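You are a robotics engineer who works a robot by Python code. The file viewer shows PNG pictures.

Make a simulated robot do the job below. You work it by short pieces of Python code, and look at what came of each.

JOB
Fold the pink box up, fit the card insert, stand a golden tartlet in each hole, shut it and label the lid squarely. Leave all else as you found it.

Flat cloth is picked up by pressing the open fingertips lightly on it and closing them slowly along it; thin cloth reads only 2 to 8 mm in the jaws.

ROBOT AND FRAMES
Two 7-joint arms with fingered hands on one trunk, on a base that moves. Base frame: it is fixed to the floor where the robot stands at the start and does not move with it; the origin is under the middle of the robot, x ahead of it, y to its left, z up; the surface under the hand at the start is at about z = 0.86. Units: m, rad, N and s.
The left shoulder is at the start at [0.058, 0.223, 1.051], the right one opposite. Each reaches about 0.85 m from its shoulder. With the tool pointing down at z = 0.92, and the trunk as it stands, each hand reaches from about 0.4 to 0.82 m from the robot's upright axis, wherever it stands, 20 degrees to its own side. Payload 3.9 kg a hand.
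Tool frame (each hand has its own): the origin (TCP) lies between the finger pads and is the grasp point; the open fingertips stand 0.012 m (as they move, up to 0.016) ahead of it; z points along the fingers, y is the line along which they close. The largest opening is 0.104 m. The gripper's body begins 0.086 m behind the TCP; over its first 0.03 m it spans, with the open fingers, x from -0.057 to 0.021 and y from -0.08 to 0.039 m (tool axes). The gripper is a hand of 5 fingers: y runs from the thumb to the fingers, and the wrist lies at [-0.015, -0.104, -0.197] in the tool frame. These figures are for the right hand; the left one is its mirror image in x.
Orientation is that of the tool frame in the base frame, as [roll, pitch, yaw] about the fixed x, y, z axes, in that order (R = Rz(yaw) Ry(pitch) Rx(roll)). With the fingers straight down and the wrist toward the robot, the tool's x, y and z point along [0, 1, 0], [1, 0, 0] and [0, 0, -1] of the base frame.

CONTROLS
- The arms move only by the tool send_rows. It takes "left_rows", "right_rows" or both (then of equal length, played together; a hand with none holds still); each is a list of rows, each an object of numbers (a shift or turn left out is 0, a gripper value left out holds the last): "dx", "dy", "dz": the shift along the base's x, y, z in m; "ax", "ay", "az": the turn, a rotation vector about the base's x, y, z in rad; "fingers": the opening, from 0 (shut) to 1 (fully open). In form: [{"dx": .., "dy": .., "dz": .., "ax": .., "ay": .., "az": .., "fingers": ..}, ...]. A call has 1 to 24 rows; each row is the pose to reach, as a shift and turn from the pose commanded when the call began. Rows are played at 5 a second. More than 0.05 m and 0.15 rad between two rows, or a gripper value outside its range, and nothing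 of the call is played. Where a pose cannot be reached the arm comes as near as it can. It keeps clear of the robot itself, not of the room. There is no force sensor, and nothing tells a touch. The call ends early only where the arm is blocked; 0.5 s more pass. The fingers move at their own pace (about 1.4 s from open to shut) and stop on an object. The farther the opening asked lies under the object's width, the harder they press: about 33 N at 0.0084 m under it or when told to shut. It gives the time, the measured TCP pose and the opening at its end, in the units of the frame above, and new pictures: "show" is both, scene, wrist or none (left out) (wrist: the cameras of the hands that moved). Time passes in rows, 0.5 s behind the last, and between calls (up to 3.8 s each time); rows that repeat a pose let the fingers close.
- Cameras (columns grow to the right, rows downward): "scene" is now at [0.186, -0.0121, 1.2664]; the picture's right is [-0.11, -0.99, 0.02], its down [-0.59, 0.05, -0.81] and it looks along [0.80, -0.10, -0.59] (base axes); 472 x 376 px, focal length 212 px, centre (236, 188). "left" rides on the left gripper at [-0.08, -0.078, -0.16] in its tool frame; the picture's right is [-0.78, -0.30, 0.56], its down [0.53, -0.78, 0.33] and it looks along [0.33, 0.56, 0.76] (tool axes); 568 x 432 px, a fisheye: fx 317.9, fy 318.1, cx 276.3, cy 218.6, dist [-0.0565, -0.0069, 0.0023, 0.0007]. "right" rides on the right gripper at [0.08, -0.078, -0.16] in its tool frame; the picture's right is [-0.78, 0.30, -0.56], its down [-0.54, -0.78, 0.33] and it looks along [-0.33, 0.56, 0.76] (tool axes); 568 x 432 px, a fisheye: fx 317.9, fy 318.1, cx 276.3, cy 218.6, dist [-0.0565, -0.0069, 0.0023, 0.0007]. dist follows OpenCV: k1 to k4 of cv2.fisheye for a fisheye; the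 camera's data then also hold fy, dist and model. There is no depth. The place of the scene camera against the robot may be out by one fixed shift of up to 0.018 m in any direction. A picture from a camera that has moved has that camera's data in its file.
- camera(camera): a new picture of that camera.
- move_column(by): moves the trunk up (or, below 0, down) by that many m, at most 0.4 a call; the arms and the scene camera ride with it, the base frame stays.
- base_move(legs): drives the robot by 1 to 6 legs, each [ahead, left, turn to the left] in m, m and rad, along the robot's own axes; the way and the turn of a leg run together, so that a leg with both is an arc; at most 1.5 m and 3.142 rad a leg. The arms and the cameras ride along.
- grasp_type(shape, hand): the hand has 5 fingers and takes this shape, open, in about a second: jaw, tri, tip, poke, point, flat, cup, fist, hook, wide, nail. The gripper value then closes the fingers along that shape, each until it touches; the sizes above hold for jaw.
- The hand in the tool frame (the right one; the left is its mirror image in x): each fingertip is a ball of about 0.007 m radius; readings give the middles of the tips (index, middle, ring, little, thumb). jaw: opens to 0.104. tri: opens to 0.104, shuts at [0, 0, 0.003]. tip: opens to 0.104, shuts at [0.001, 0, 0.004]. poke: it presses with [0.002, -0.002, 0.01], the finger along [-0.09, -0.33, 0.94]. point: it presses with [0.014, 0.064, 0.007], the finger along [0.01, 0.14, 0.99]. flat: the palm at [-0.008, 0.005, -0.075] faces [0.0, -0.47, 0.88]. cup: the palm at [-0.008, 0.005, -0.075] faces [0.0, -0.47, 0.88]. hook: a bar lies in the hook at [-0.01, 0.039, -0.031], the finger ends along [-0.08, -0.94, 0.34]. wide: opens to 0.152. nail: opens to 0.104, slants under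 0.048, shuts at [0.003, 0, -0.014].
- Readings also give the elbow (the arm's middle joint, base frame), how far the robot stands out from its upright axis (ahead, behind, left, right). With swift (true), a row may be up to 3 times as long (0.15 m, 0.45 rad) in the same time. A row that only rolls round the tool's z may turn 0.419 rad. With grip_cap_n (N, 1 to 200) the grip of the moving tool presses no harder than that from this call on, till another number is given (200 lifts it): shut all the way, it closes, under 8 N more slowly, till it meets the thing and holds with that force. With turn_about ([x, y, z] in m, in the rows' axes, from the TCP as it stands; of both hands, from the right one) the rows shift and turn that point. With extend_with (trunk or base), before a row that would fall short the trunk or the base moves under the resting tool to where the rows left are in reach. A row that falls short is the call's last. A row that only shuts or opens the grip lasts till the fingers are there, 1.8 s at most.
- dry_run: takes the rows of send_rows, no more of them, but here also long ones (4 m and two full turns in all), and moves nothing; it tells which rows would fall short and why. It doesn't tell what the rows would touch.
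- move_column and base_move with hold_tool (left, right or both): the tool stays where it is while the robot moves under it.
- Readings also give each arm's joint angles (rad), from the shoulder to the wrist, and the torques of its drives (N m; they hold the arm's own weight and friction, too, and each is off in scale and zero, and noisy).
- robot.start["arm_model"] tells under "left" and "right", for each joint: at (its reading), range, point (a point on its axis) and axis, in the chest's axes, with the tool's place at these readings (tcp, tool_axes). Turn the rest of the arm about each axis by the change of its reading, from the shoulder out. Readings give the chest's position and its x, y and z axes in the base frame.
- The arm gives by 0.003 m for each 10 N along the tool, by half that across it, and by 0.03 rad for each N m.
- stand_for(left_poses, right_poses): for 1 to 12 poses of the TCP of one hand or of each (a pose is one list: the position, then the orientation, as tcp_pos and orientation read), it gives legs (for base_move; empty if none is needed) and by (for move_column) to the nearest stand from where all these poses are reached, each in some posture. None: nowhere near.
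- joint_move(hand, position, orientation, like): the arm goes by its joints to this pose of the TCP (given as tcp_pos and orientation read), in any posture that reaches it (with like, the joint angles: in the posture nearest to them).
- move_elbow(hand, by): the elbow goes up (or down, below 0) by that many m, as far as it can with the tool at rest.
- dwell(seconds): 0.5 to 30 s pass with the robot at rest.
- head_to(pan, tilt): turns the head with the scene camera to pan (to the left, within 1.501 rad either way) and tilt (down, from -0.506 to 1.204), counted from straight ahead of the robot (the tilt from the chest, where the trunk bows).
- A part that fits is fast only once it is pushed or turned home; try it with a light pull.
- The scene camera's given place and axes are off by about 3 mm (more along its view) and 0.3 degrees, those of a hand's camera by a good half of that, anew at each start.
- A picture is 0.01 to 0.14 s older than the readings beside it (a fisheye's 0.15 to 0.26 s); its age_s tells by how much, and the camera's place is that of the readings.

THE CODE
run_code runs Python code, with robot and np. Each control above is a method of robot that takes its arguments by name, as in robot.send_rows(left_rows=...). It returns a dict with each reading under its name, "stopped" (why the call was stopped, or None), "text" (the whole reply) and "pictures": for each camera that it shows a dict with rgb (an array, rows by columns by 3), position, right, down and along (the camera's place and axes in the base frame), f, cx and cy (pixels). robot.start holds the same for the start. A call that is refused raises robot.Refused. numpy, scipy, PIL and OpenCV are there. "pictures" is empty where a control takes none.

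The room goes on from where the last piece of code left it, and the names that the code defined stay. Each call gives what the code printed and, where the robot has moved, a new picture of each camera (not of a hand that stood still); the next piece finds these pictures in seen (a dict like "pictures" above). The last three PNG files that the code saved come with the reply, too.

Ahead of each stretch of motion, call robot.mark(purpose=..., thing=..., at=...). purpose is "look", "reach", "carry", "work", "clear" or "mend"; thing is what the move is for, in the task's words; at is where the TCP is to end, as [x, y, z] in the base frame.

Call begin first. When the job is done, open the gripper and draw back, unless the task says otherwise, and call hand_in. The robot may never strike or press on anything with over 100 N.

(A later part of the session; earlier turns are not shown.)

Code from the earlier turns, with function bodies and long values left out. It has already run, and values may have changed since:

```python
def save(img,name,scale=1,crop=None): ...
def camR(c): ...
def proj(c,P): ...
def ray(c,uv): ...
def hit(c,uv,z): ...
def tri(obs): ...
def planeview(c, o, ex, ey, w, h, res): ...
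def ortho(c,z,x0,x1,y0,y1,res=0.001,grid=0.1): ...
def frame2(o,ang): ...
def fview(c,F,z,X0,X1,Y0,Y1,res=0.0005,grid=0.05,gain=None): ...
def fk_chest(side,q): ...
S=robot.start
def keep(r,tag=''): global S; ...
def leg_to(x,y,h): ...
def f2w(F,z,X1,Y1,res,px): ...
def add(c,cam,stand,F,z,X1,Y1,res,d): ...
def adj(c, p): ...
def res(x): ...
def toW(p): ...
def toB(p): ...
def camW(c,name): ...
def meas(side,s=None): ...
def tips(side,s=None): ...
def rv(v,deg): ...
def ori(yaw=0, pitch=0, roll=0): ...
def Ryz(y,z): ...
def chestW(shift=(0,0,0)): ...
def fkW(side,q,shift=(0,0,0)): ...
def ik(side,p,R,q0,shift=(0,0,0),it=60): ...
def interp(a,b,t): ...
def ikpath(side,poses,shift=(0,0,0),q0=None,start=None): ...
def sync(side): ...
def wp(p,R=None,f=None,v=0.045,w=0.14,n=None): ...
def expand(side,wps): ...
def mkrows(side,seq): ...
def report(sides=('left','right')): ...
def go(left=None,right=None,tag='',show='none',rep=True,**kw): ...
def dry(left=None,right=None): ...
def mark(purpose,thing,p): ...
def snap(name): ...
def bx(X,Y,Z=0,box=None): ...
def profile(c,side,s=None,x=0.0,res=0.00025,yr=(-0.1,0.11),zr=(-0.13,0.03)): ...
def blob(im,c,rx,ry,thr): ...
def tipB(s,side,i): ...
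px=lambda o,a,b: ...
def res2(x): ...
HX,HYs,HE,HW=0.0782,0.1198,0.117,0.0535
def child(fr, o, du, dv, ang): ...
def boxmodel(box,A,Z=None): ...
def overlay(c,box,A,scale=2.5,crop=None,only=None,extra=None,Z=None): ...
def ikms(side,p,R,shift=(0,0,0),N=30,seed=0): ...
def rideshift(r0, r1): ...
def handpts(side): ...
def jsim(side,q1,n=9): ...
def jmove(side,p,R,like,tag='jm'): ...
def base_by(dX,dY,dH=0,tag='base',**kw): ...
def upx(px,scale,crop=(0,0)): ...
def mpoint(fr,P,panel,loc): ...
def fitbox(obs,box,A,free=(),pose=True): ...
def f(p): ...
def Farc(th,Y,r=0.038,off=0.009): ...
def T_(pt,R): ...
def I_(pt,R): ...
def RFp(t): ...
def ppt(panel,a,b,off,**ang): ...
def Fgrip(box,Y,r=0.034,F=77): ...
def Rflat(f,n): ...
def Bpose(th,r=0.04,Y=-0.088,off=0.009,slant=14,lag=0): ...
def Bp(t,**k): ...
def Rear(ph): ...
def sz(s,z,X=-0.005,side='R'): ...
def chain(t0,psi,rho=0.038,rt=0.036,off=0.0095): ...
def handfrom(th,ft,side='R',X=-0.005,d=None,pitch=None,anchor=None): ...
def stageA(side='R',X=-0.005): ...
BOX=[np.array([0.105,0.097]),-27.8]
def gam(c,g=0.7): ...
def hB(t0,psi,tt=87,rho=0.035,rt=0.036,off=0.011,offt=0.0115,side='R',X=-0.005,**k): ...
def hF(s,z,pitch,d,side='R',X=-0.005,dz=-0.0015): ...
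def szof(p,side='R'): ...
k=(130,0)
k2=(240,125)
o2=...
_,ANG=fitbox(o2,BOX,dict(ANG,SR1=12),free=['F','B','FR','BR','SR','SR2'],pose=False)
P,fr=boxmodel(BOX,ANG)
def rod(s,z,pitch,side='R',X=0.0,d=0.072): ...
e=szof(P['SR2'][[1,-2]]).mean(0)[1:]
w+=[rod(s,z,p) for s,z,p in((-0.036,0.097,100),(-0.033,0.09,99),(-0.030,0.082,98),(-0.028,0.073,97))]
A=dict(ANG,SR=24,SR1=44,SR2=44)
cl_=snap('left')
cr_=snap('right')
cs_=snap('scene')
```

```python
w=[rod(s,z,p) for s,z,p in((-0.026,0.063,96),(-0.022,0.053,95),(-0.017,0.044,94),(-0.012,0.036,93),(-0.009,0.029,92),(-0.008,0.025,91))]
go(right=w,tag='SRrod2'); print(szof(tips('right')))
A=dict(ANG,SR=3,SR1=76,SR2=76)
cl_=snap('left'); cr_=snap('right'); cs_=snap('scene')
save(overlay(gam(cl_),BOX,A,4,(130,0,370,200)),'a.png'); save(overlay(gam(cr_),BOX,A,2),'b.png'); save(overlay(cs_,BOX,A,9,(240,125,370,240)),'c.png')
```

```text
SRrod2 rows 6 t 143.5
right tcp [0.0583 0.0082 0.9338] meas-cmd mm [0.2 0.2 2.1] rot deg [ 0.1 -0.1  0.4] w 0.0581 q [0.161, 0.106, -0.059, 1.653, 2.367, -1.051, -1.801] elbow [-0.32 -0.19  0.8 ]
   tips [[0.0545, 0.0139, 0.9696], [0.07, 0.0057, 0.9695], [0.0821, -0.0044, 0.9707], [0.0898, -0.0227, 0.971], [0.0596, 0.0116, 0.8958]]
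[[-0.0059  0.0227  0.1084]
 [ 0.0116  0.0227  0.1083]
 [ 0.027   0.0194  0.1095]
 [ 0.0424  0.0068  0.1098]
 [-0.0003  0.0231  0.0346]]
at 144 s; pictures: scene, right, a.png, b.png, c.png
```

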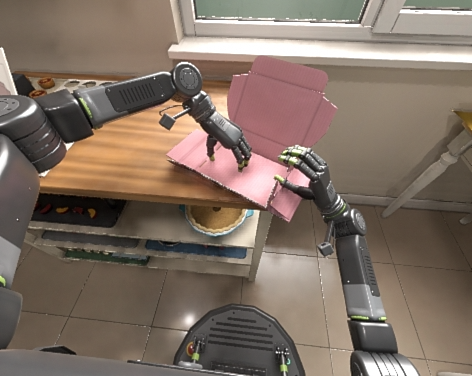

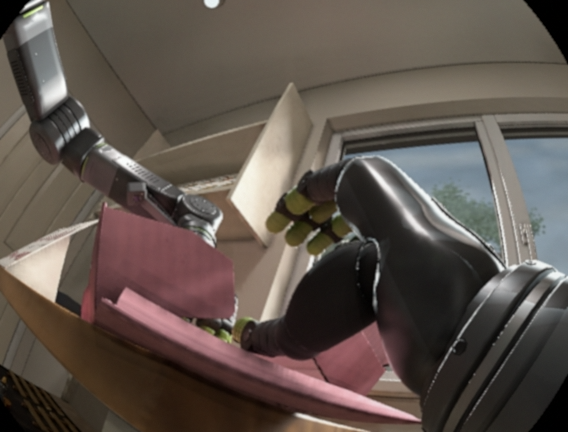

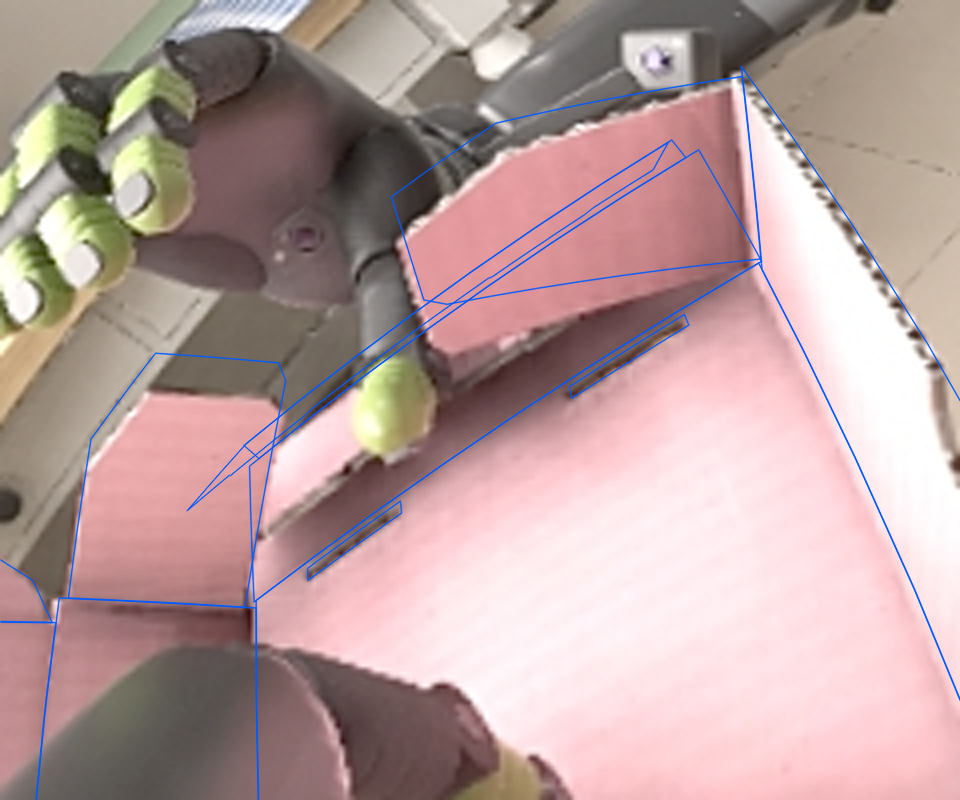

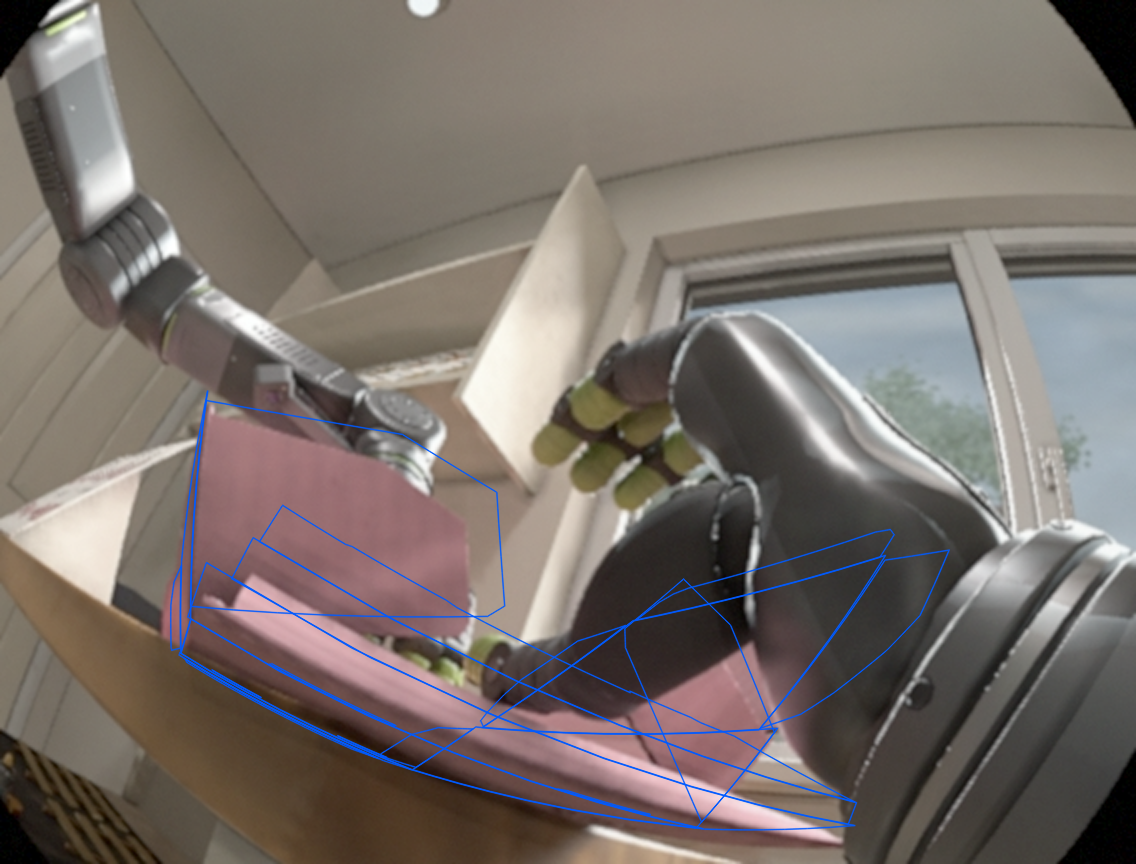

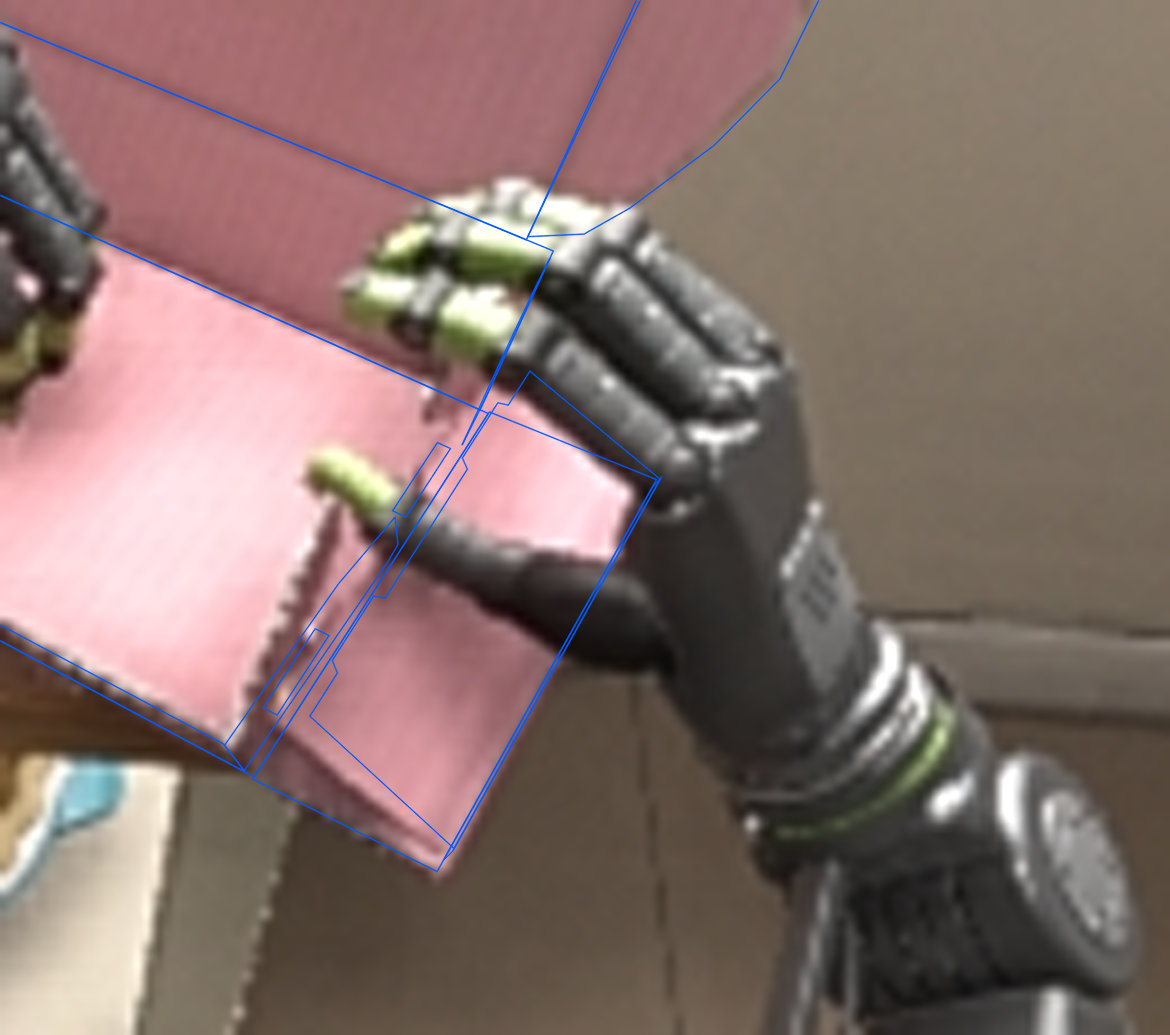

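```python
w=[rod(s,z,p) for s,z,p in((-0.014,0.033,92),(-0.021,0.044,92),(-0.027,0.056,92),(-0.031,0.07,92),(-0.04,0.086,90),(-0.065,0.1,88),(-0.10,0.095,86))]
mark('clear','right side wall of the pink box',w[-1]['p'])
go(right=w,tag='SRrod3'); print(szof(tips('right')))
A=dict(ANG,SR=30,SR1=42,SR2=42)
cl_=snap('left'); cr_=snap('right'); cs_=snap('scene')
save(overlay(gam(cl_),BOX,A,4,(130,0,370,200)),'a.png'); save(overlay(gam(cr_),BOX,A,2),'b.png'); save(overlay(cs_,BOX,A,9,(240,125,370,240)),'c.png')
```

```text
SRrod3 rows 7 t 145.7
right tcp [ 0.0156 -0.0708  0.9993] meas-cmd mm [-1.4 -0.9  0.2] rot deg [-0.2 -0.2  0.3] w 0.0576 q [0.059, 0.351, 0.079, 1.965, 2.402, -0.923, -1.522] elbow [-0.35 -0.27  0.82]
   tips [[0.0133, -0.0622, 1.0346], [0.0287, -0.0704, 1.0346], [0.0409, -0.0805, 1.0362], [0.0486, -0.0987, 1.0376], [0.0157, -0.0707, 0.9618]]
[[-0.0069 -0.0638  0.1734]
 [ 0.0106 -0.0639  0.1734]
 [ 0.026  -0.0671  0.175 ]
 [ 0.0414 -0.0797  0.1764]
 [-0.0008 -0.0702  0.1006]]
at 146 s; pictures: scene, right, a.png, b.png, c.png
```

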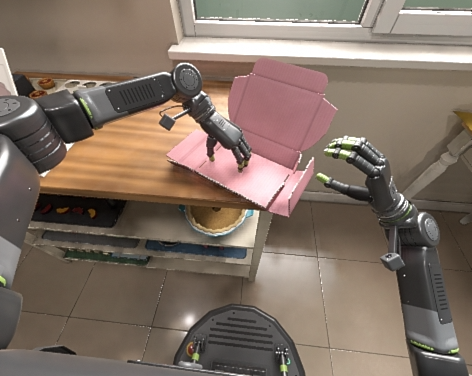

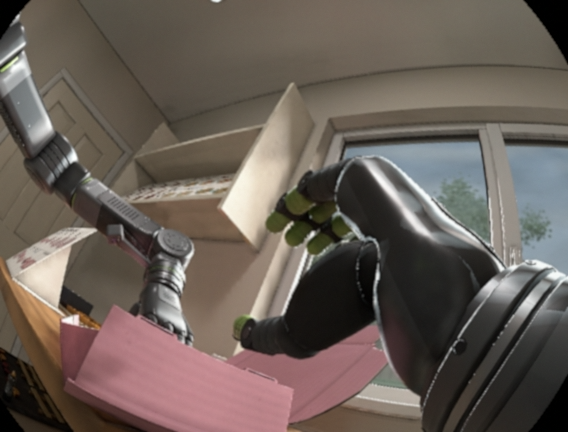

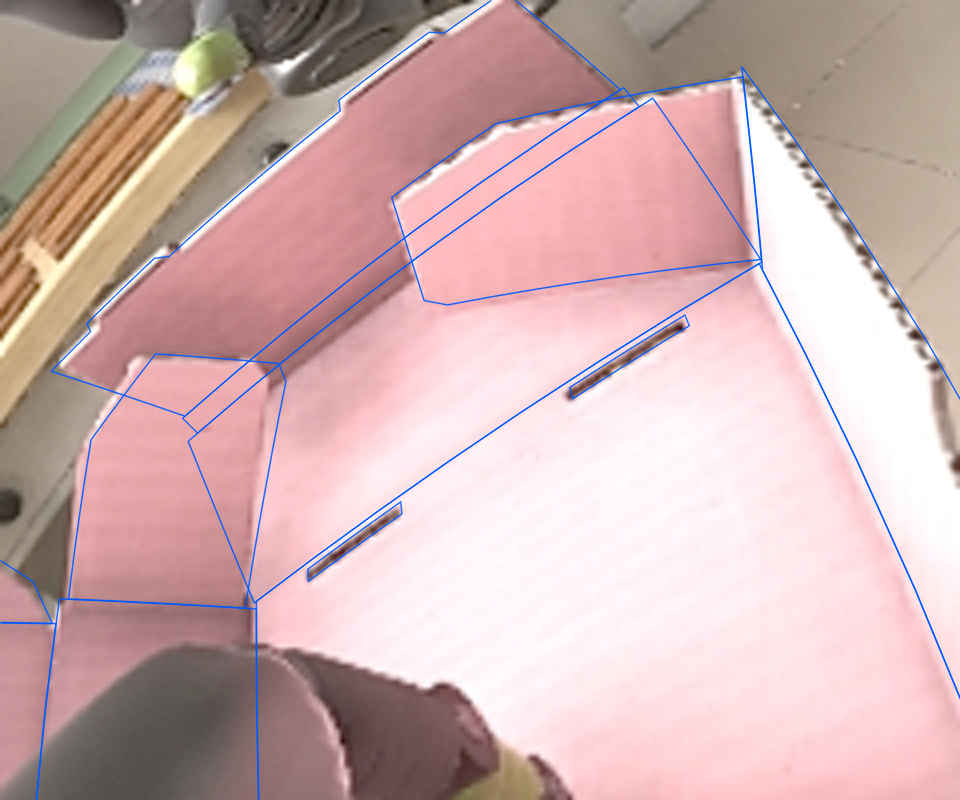

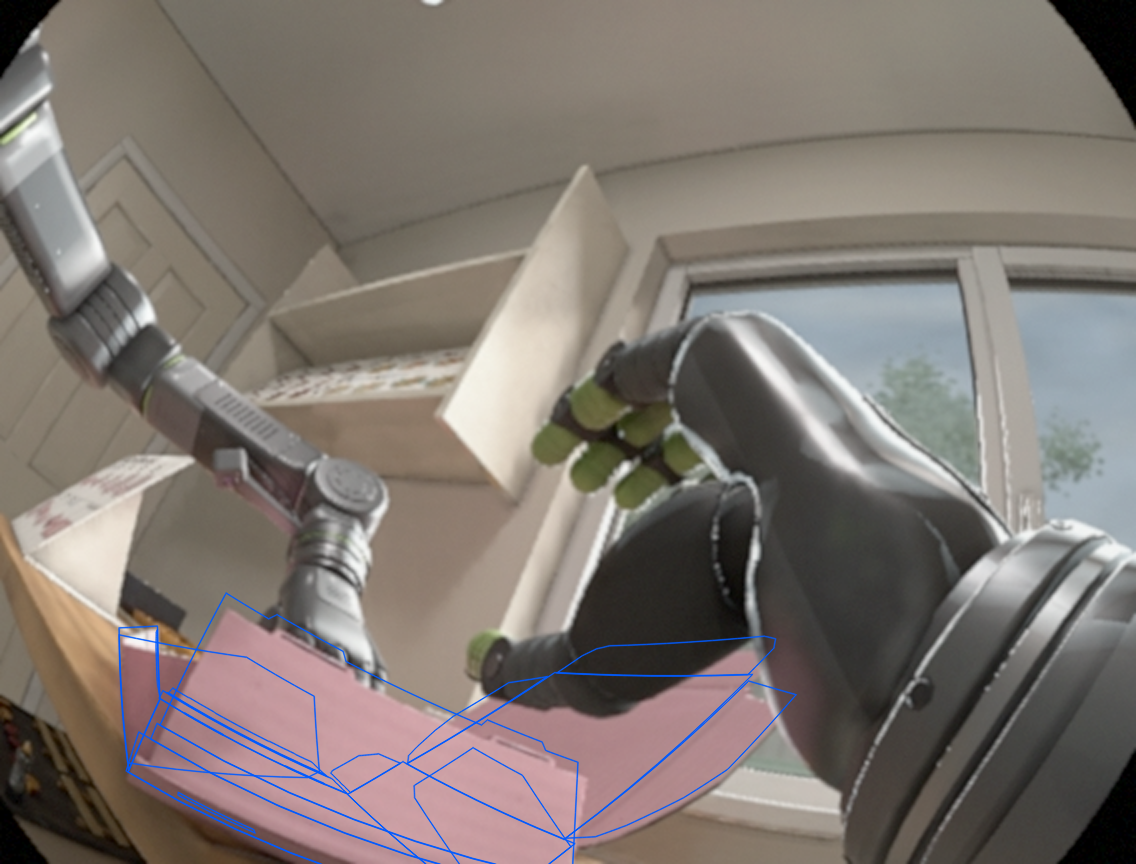

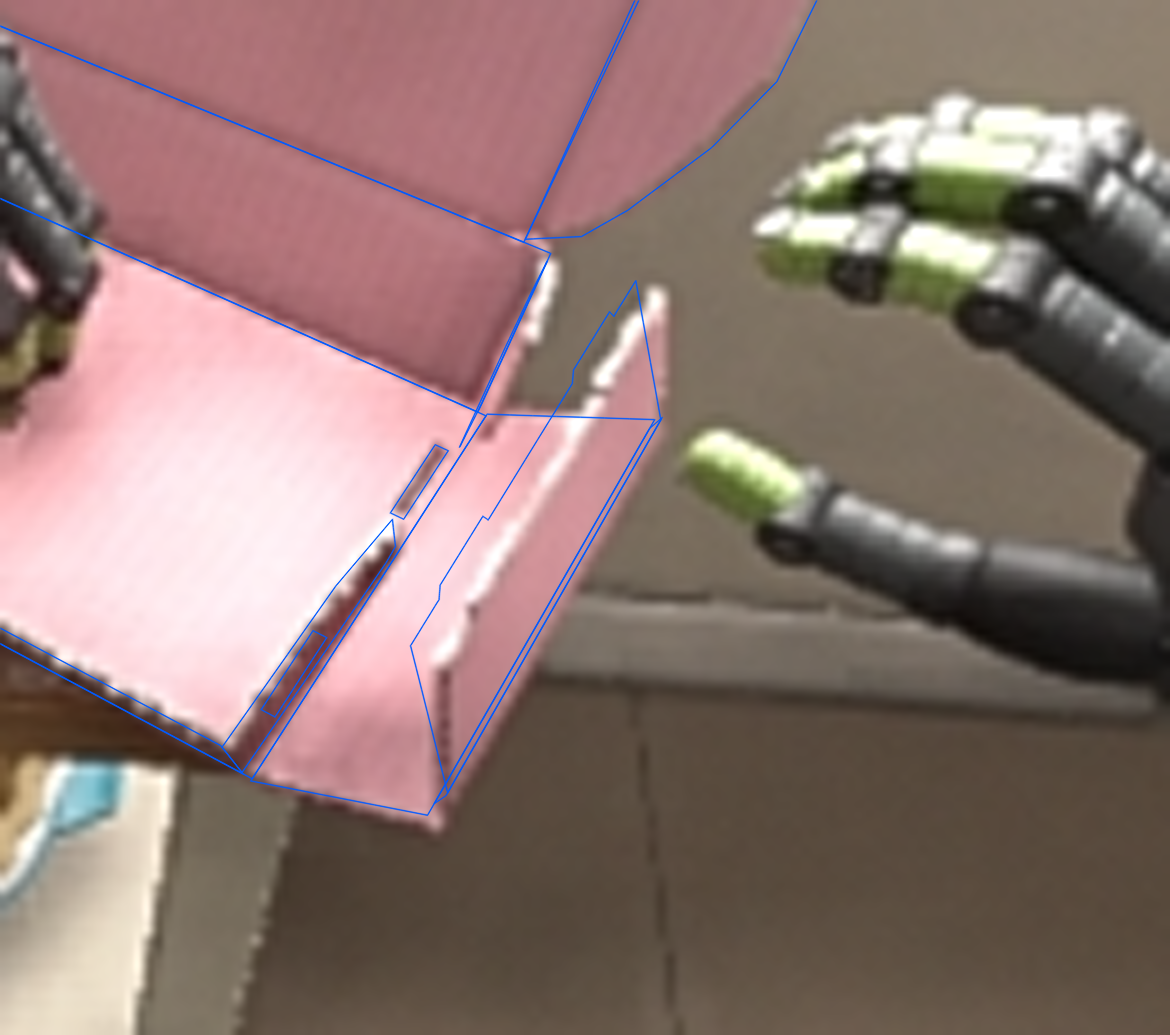

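```python
def hT(t0,pitch,d,rt=0.037,off=0.0105,side='R',X=-0.005,dz=-0.001):
    th=chain(t0,0,rt=rt,off=off)[0]+[0,dz]; return handfrom(th,th+[0,1],side,X,d=d,pitch=pitch,anchor='t')
DD=0.072
pre=[hT(26,96,DD,rt=0.09,off=0.0),hT(26,103,DD,rt=0.075,off=0.02),hT(26,104,DD,off=0.018)]
w=[hT(t,130-t,DD) for t in (26,34,42,50,58,65,72,78,83,87)]
mark('work','right side wall of the pink box',w[-1]['p'])
go(right=pre+w,tag='SRA3'); print(szof(tips('right')))
A=dict(ANG,SR=87,SR1=41,SR2=41,F=76,B=70,FR=95,BR=95)
cl_=snap('left'); cr_=snap('right'); cs_=snap('scene')
save(overlay(gam(cl_),BOX,A,4,(130,0,370,200)),'a.png'); save(overlay(gam(cr_),BOX,A,4,(95,130,395,410)),'b.png'); save(overlay(cs_,BOX,A,9,(240,125,370,240)),'c.png')
```

```text
SRA3 rows 14 t 149.2
right tcp [0.0504 0.0032 0.9257] meas-cmd mm [ 0.3 -0.4  1. ] rot deg [-0.2 -0.   0.2] w 0.0586 q [0.501, 0.784, -0.545, 2.075, 1.51, -0.595, -0.548] elbow [-0.26 -0.38  0.91]
   tips [[0.0585, 0.0315, 0.947], [0.074, 0.0233, 0.9471], [0.087, 0.015, 0.9505], [0.0967, 0.0006, 0.9602], [0.038, -0.0195, 0.8972]]
[[-0.0106  0.0402  0.0858]
 [ 0.0069  0.0401  0.0859]
 [ 0.0223  0.0388  0.0893]
 [ 0.0376  0.0306  0.099 ]
 [-0.0049 -0.0145  0.036 ]]
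at 149 s; pictures: scene, right, a.png, b.png, c.png
```

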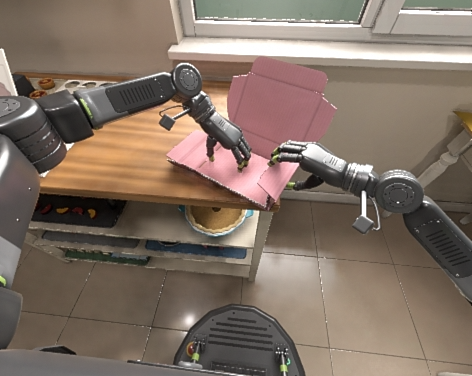

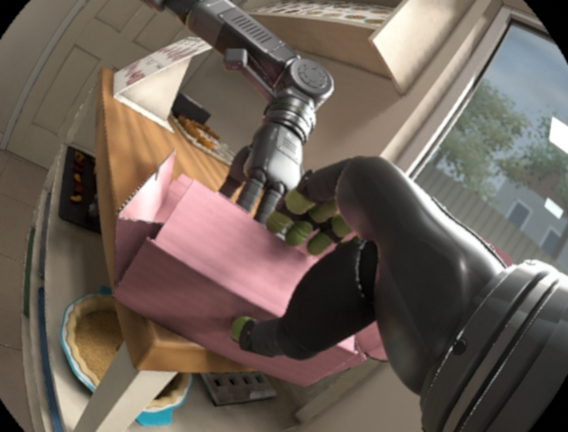

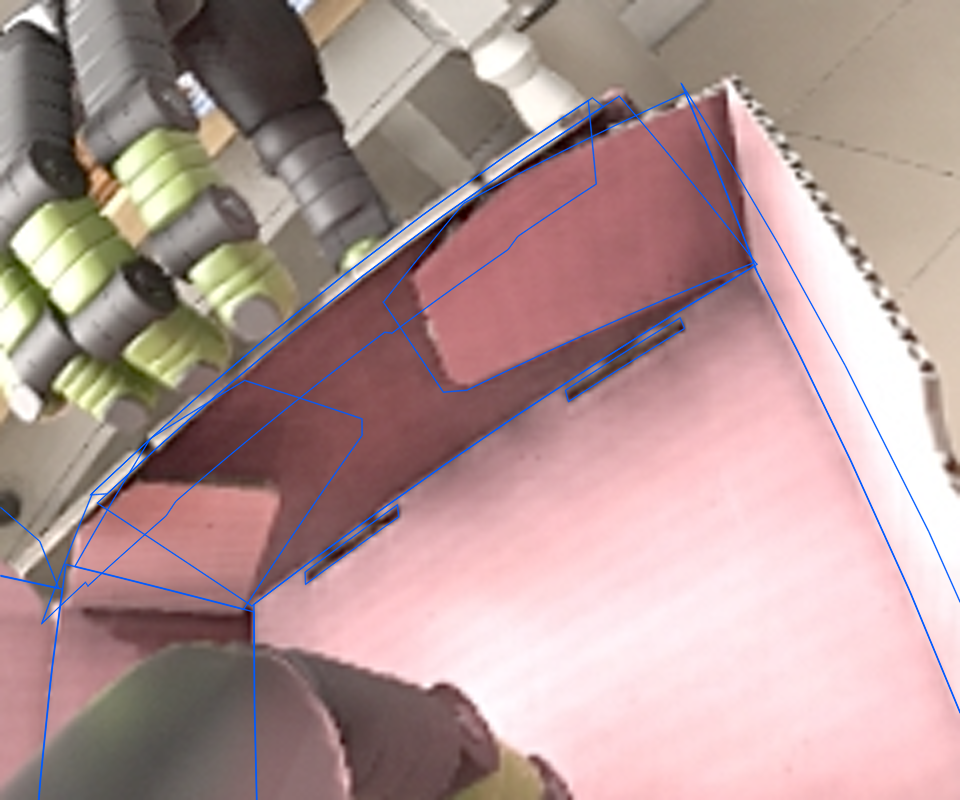

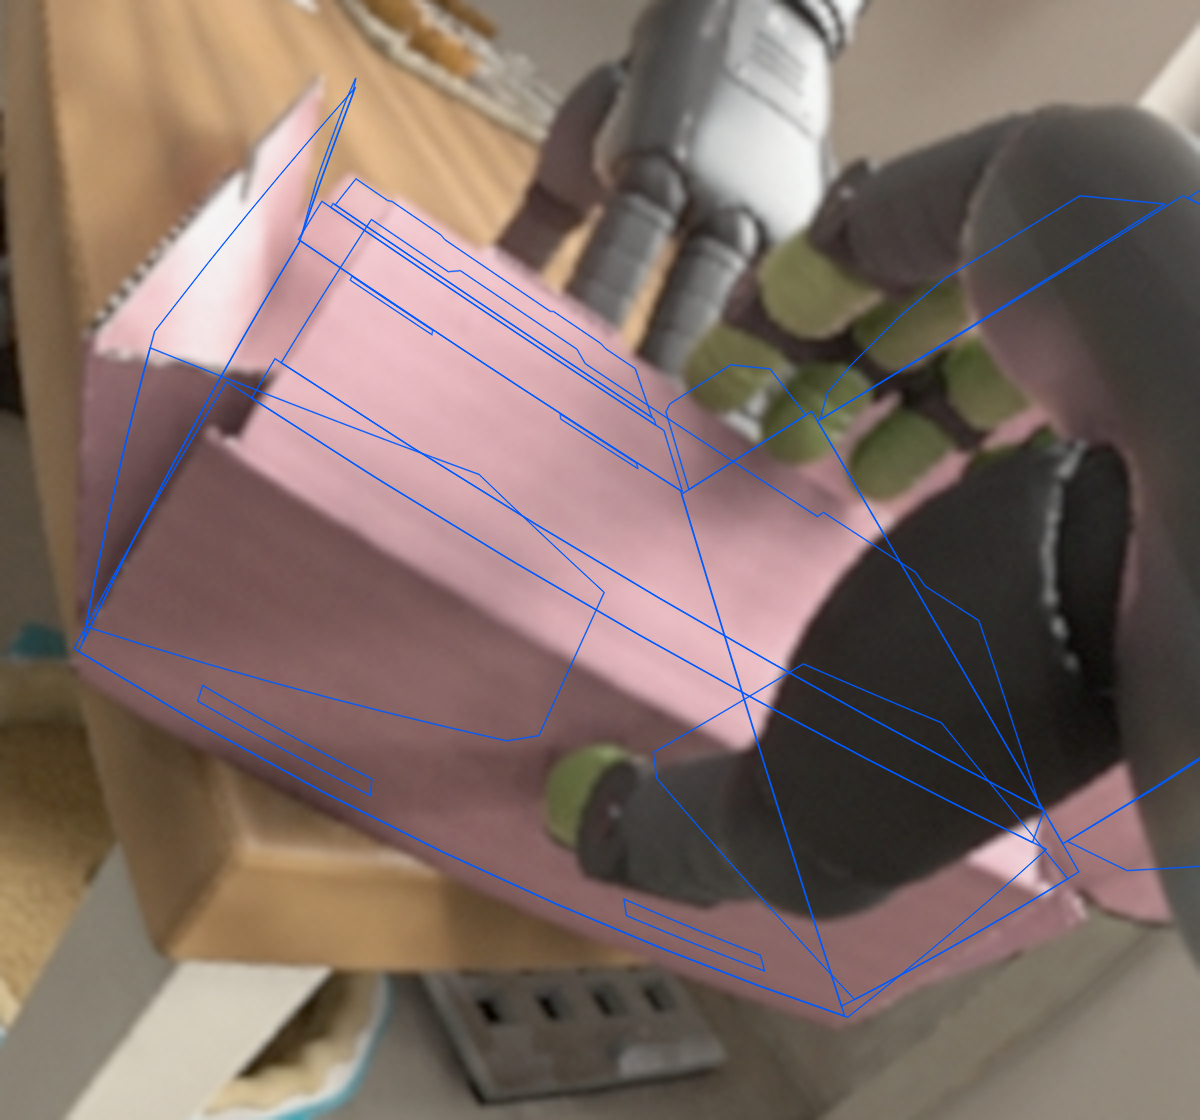

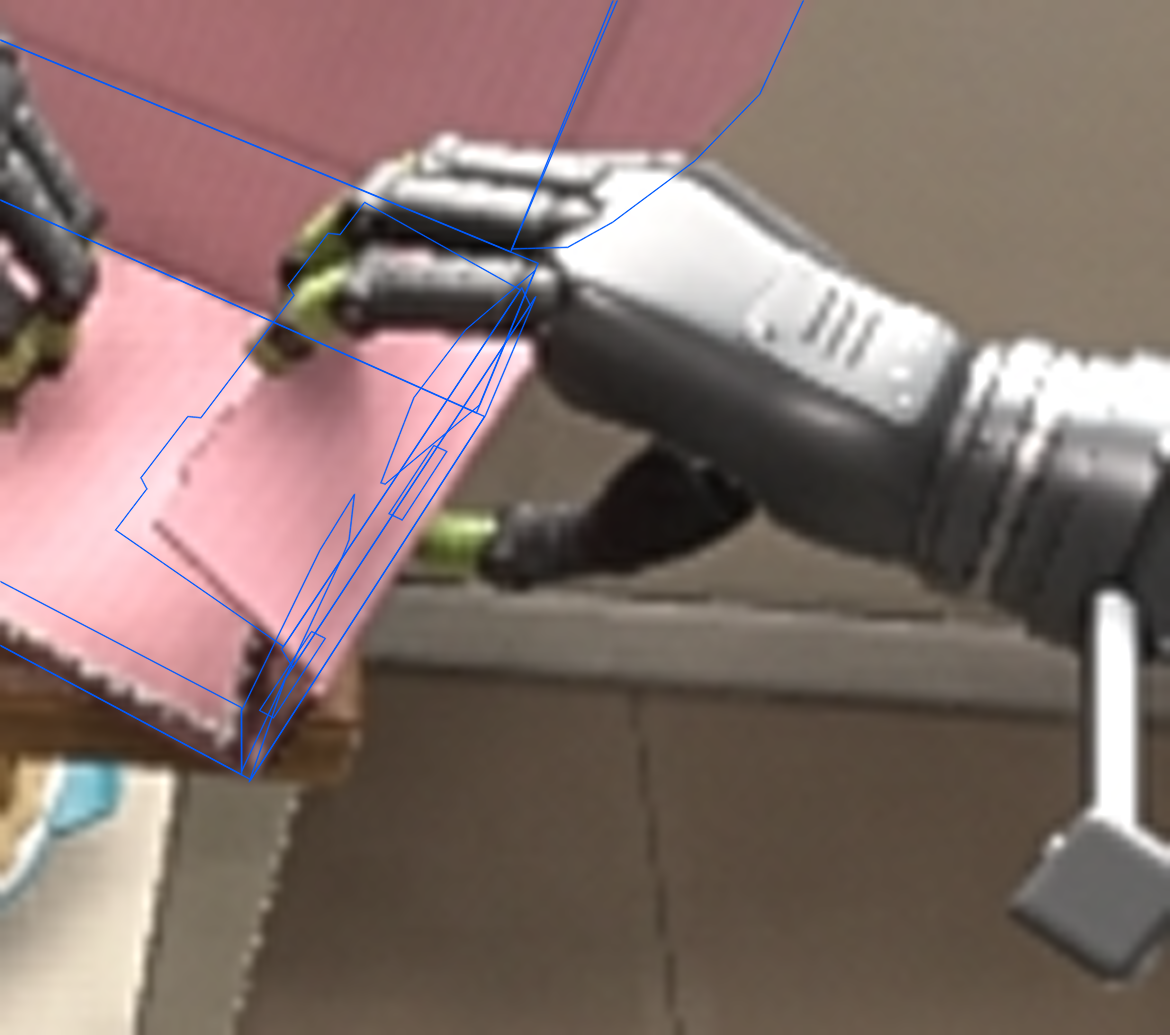

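```python
import inspect
cs=snap('scene'); cr=snap('right'); cl=snap('left')
save(cs,'s.png',2.5); save(cr,'r.png',2); save(cl,'l.png',2)
report()
print(szof(tips('right')))
print(S.keys())
```

```text
left tcp [0.1212 0.1476 0.8739] meas-cmd mm [ 1.1 -0.9 11.9] rot deg [-1.6 -0.3  0.2] w 0.0766 q [1.587, 0.517, -1.628, 1.255, 2.161, -1.223, -1.288] elbow [-0.07  0.43  1.11]
   tips [[0.1021, 0.1066, 0.8699], [0.1163, 0.1029, 0.8707], [0.133, 0.0943, 0.8741], [0.1455, 0.0882, 0.8882], [0.1355, 0.1904, 0.8714]]
right tcp [0.0504 0.0032 0.9257] meas-cmd mm [ 0.3 -0.4  1. ] rot deg [-0.2 -0.   0.2] w 0.0586 q [0.501, 0.784, -0.545, 2.075, 1.51, -0.595, -0.548] elbow [-0.26 -0.38  0.91]
   tips [[0.0585, 0.0315, 0.947], [0.074, 0.0233, 0.9471], [0.087, 0.015, 0.9505], [0.0967, 0.0006, 0.9602], [0.038, -0.0195, 0.8972]]
[[-0.0106  0.0402  0.0858]
 [ 0.0069  0.0401  0.0859]
 [ 0.0223  0.0388  0.0893]
 [ 0.0376  0.0306  0.099 ]
 [-0.0049 -0.0145  0.036 ]]
dict_keys(['stopped', 'text', 't', 'left_tcp_pos', 'left_orientation', 'left_width', 'left_shape', 'left_fingertips', 'left_joint angles', 'left_joint torques', 'left_elbow', 'right_tcp_pos', 'right_orientation', 'right_width', 'right_shape', 'right_fingertips', 'right_joint angles', 'right_joint torques', 'right_elbow', "right joints allow a turn about the tool's z of", 'trunk travel left (down, up)', 'robot x, y, heading', 'stands out', 'chest position', 'chest axes', 'head pan, tilt', 'pictures'])
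at 149 s; pictures: s.png, r.png, l.png
```

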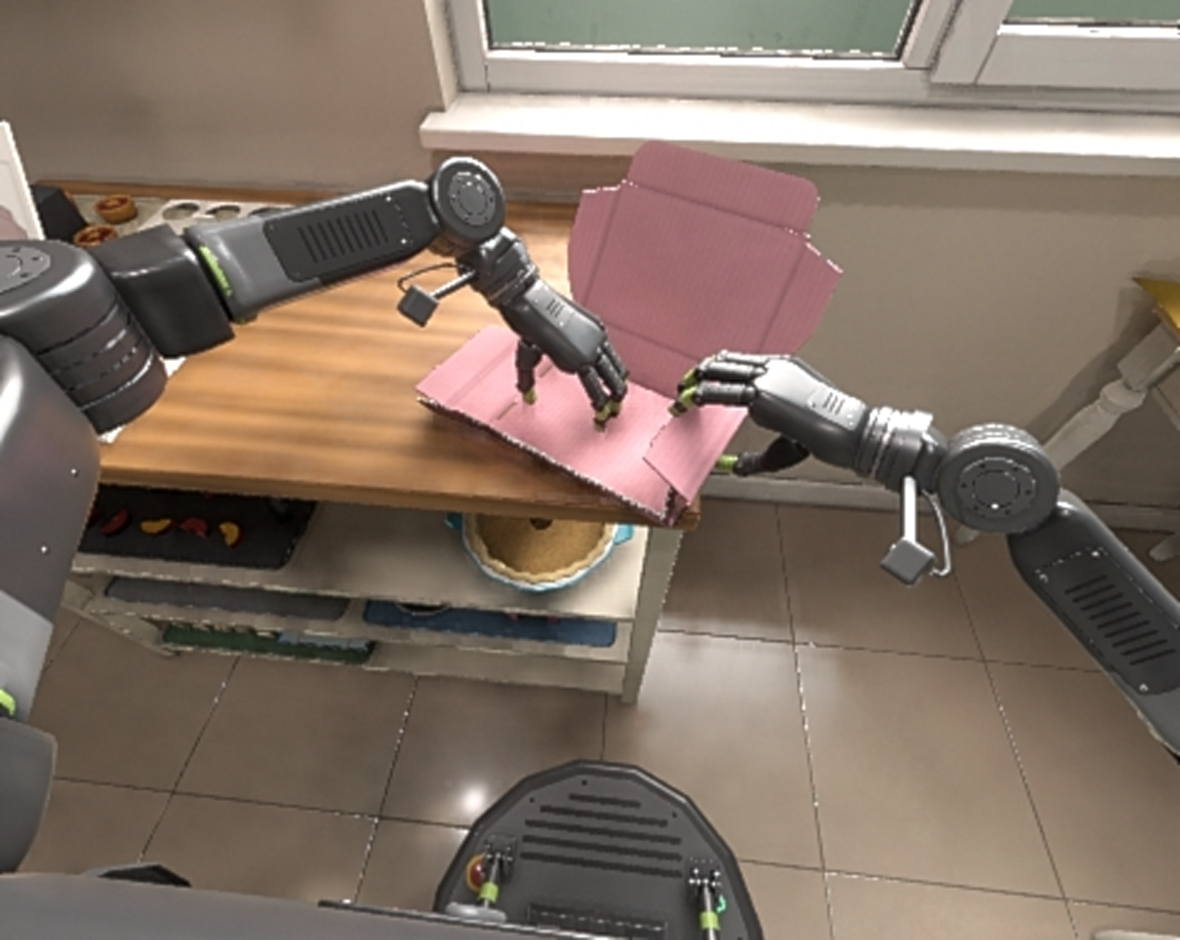

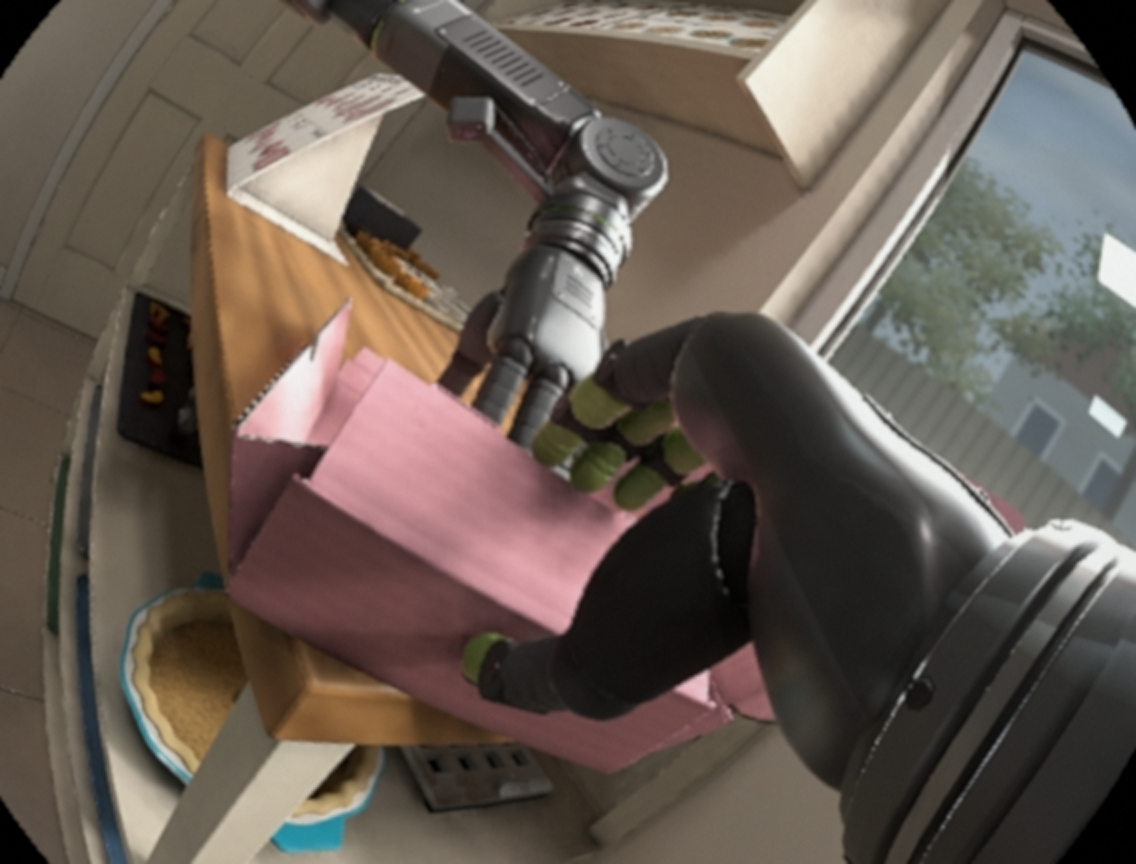

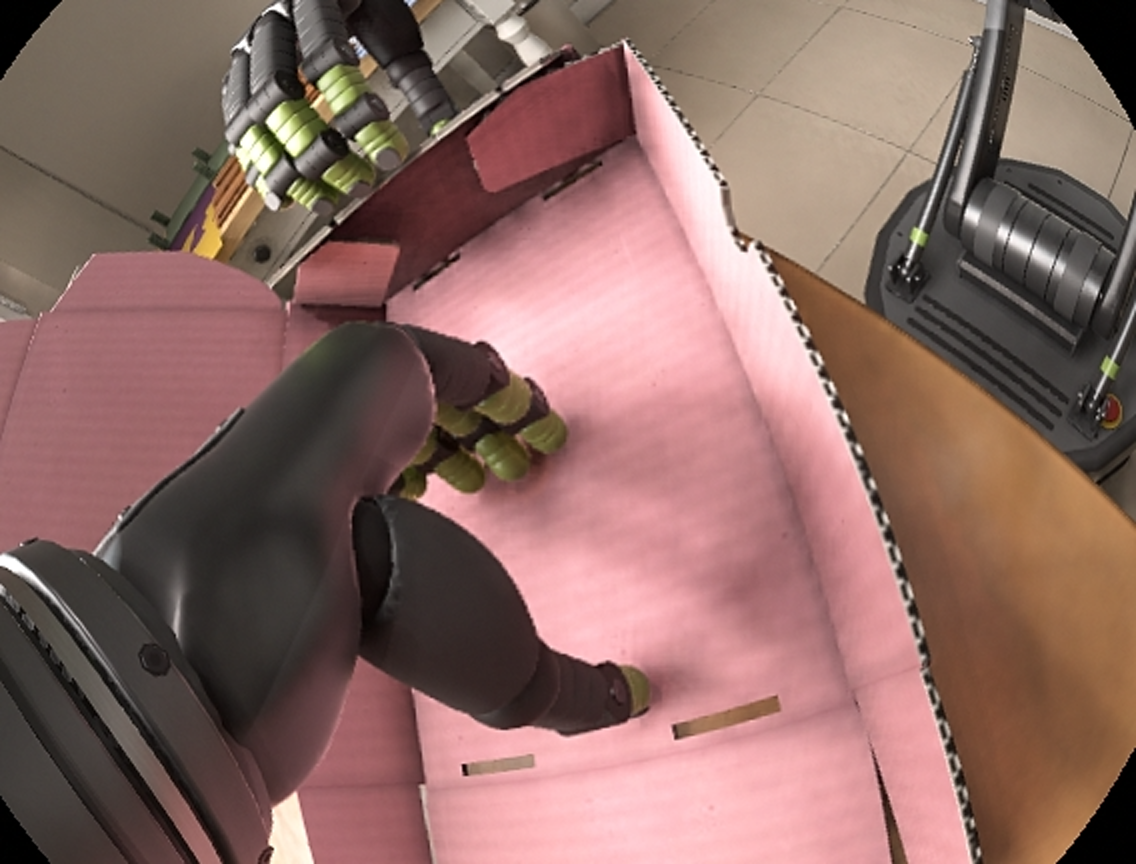

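```python
for psi in (80,90,105,120,135,150,165,180):
    th,ft=chain(88,psi,rho=0.034,rt=0.037,off=0.0105)
    v=ft-th
    print(psi,th.round(4),ft.round(4),'d',np.linalg.norm(v).round(4),'pitch',np.degrees(np.arctan2(v[1],v[0])).round(1))
def hC(t0,psi,rho=0.034,rt=0.037,off=0.0105,side='R',X=-0.005):
    th,ft=chain(t0,psi,rho=rho,rt=rt,off=off)
    return handfrom(th+[0,-0.001],ft+[0,-0.001],side,X)
path=[hC(88,p) for p in (90,105,120,135,150,165,180)]
dry(right=path)
```

```text
80 [-0.0118  0.0376] [0.0331 0.0776] d 0.0601 pitch 41.7
90 [-0.0118  0.0376] [0.036  0.0716] d 0.0586 pitch 35.4
105 [-0.0118  0.0376] [0.0385 0.0619] d 0.0558 pitch 25.8
120 [-0.0118  0.0376] [0.0384 0.0519] d 0.0522 pitch 15.9
135 [-0.0118  0.0376] [0.0359 0.0424] d 0.0479 pitch 5.7
150 [-0.0118  0.0376] [0.0311 0.0338] d 0.043 pitch -5.0
165 [-0.0118  0.0376] [0.0243 0.0269] d 0.0377 pitch -16.6
180 [-0.0118  0.0376] [0.0161 0.0219] d 0.032 pitch -29.5
every row is in reach
right fingertips at the last pose, as now bent (base frame): [[0.414, -0.258, 0.873], [0.42, -0.274, 0.873], [0.428, -0.288, 0.876], [0.439, -0.3, 0.885], [0.356, -0.283, 0.91]]
at 149 s; pictures: scene
```

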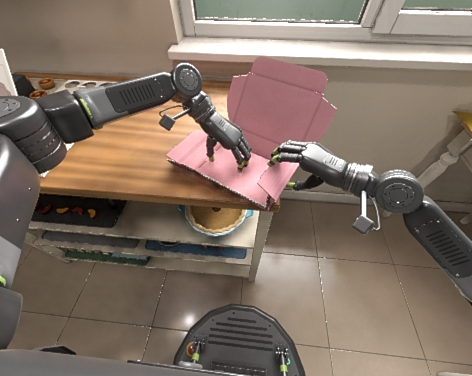

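```python
path=[dict(hC(87,p,rho=0.037),n=2) for p in (88,103,118)]
mark('work','right side wall of the pink box',path[-1]['p'])
r=go(right=path,tag='rollR1',grip_cap_n=30)
print(r['text'][:300])
print(szof(tips('right')))
cs=snap('scene'); cr=snap('right'); cl=snap('left')
save(cs,'s.png',5,(200,110,340,230)); save(cr,'r.png',2); save(cl,'l.png',3,(90,0,400,220))
```

```text
rollR1 rows 6 t 151.0
right tcp [0.0525 0.0082 0.9146] meas-cmd mm [1.8 3.3 6. ] rot deg [ 0.6 -0.7  0.3] w 0.0481 q [0.853, 0.705, -0.738, 2.051, 1.213, -1.08, -0.105] elbow [-0.18 -0.36  0.95]
   tips [[0.0619, 0.0397, 0.9206], [0.0791, 0.034, 0.9213], [0.089, 0.0211, 0.9228], [0.1007, 0.0104, 0.935], [0.0398, -0.0152, 0.9038]]
t: 151.0
left_tcp_pos: [0.5464, -0.2141, 0.8739]
left_orientation: [-3.137, -0.013, -1.068]
left_width: 0.0768
left_shape: jaw
left_fingertips: [[-0.0055, 0.0449, 0.0039], [0.0113, 0.0436, 0.0032], [0.0277, 0.047, 0.0001], [0.0417, 0.0489, -0.0138], [0.0003, -0.0451, 0.0026]]
left_joint angles: [1.5
[[-0.0114  0.049   0.0594]
 [ 0.0064  0.052   0.0601]
 [ 0.0212  0.0452  0.0616]
 [ 0.0366  0.0412  0.0738]
 [-0.0054 -0.0099  0.0426]]
at 151 s; pictures: scene, right, s.png, r.png, l.png
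```

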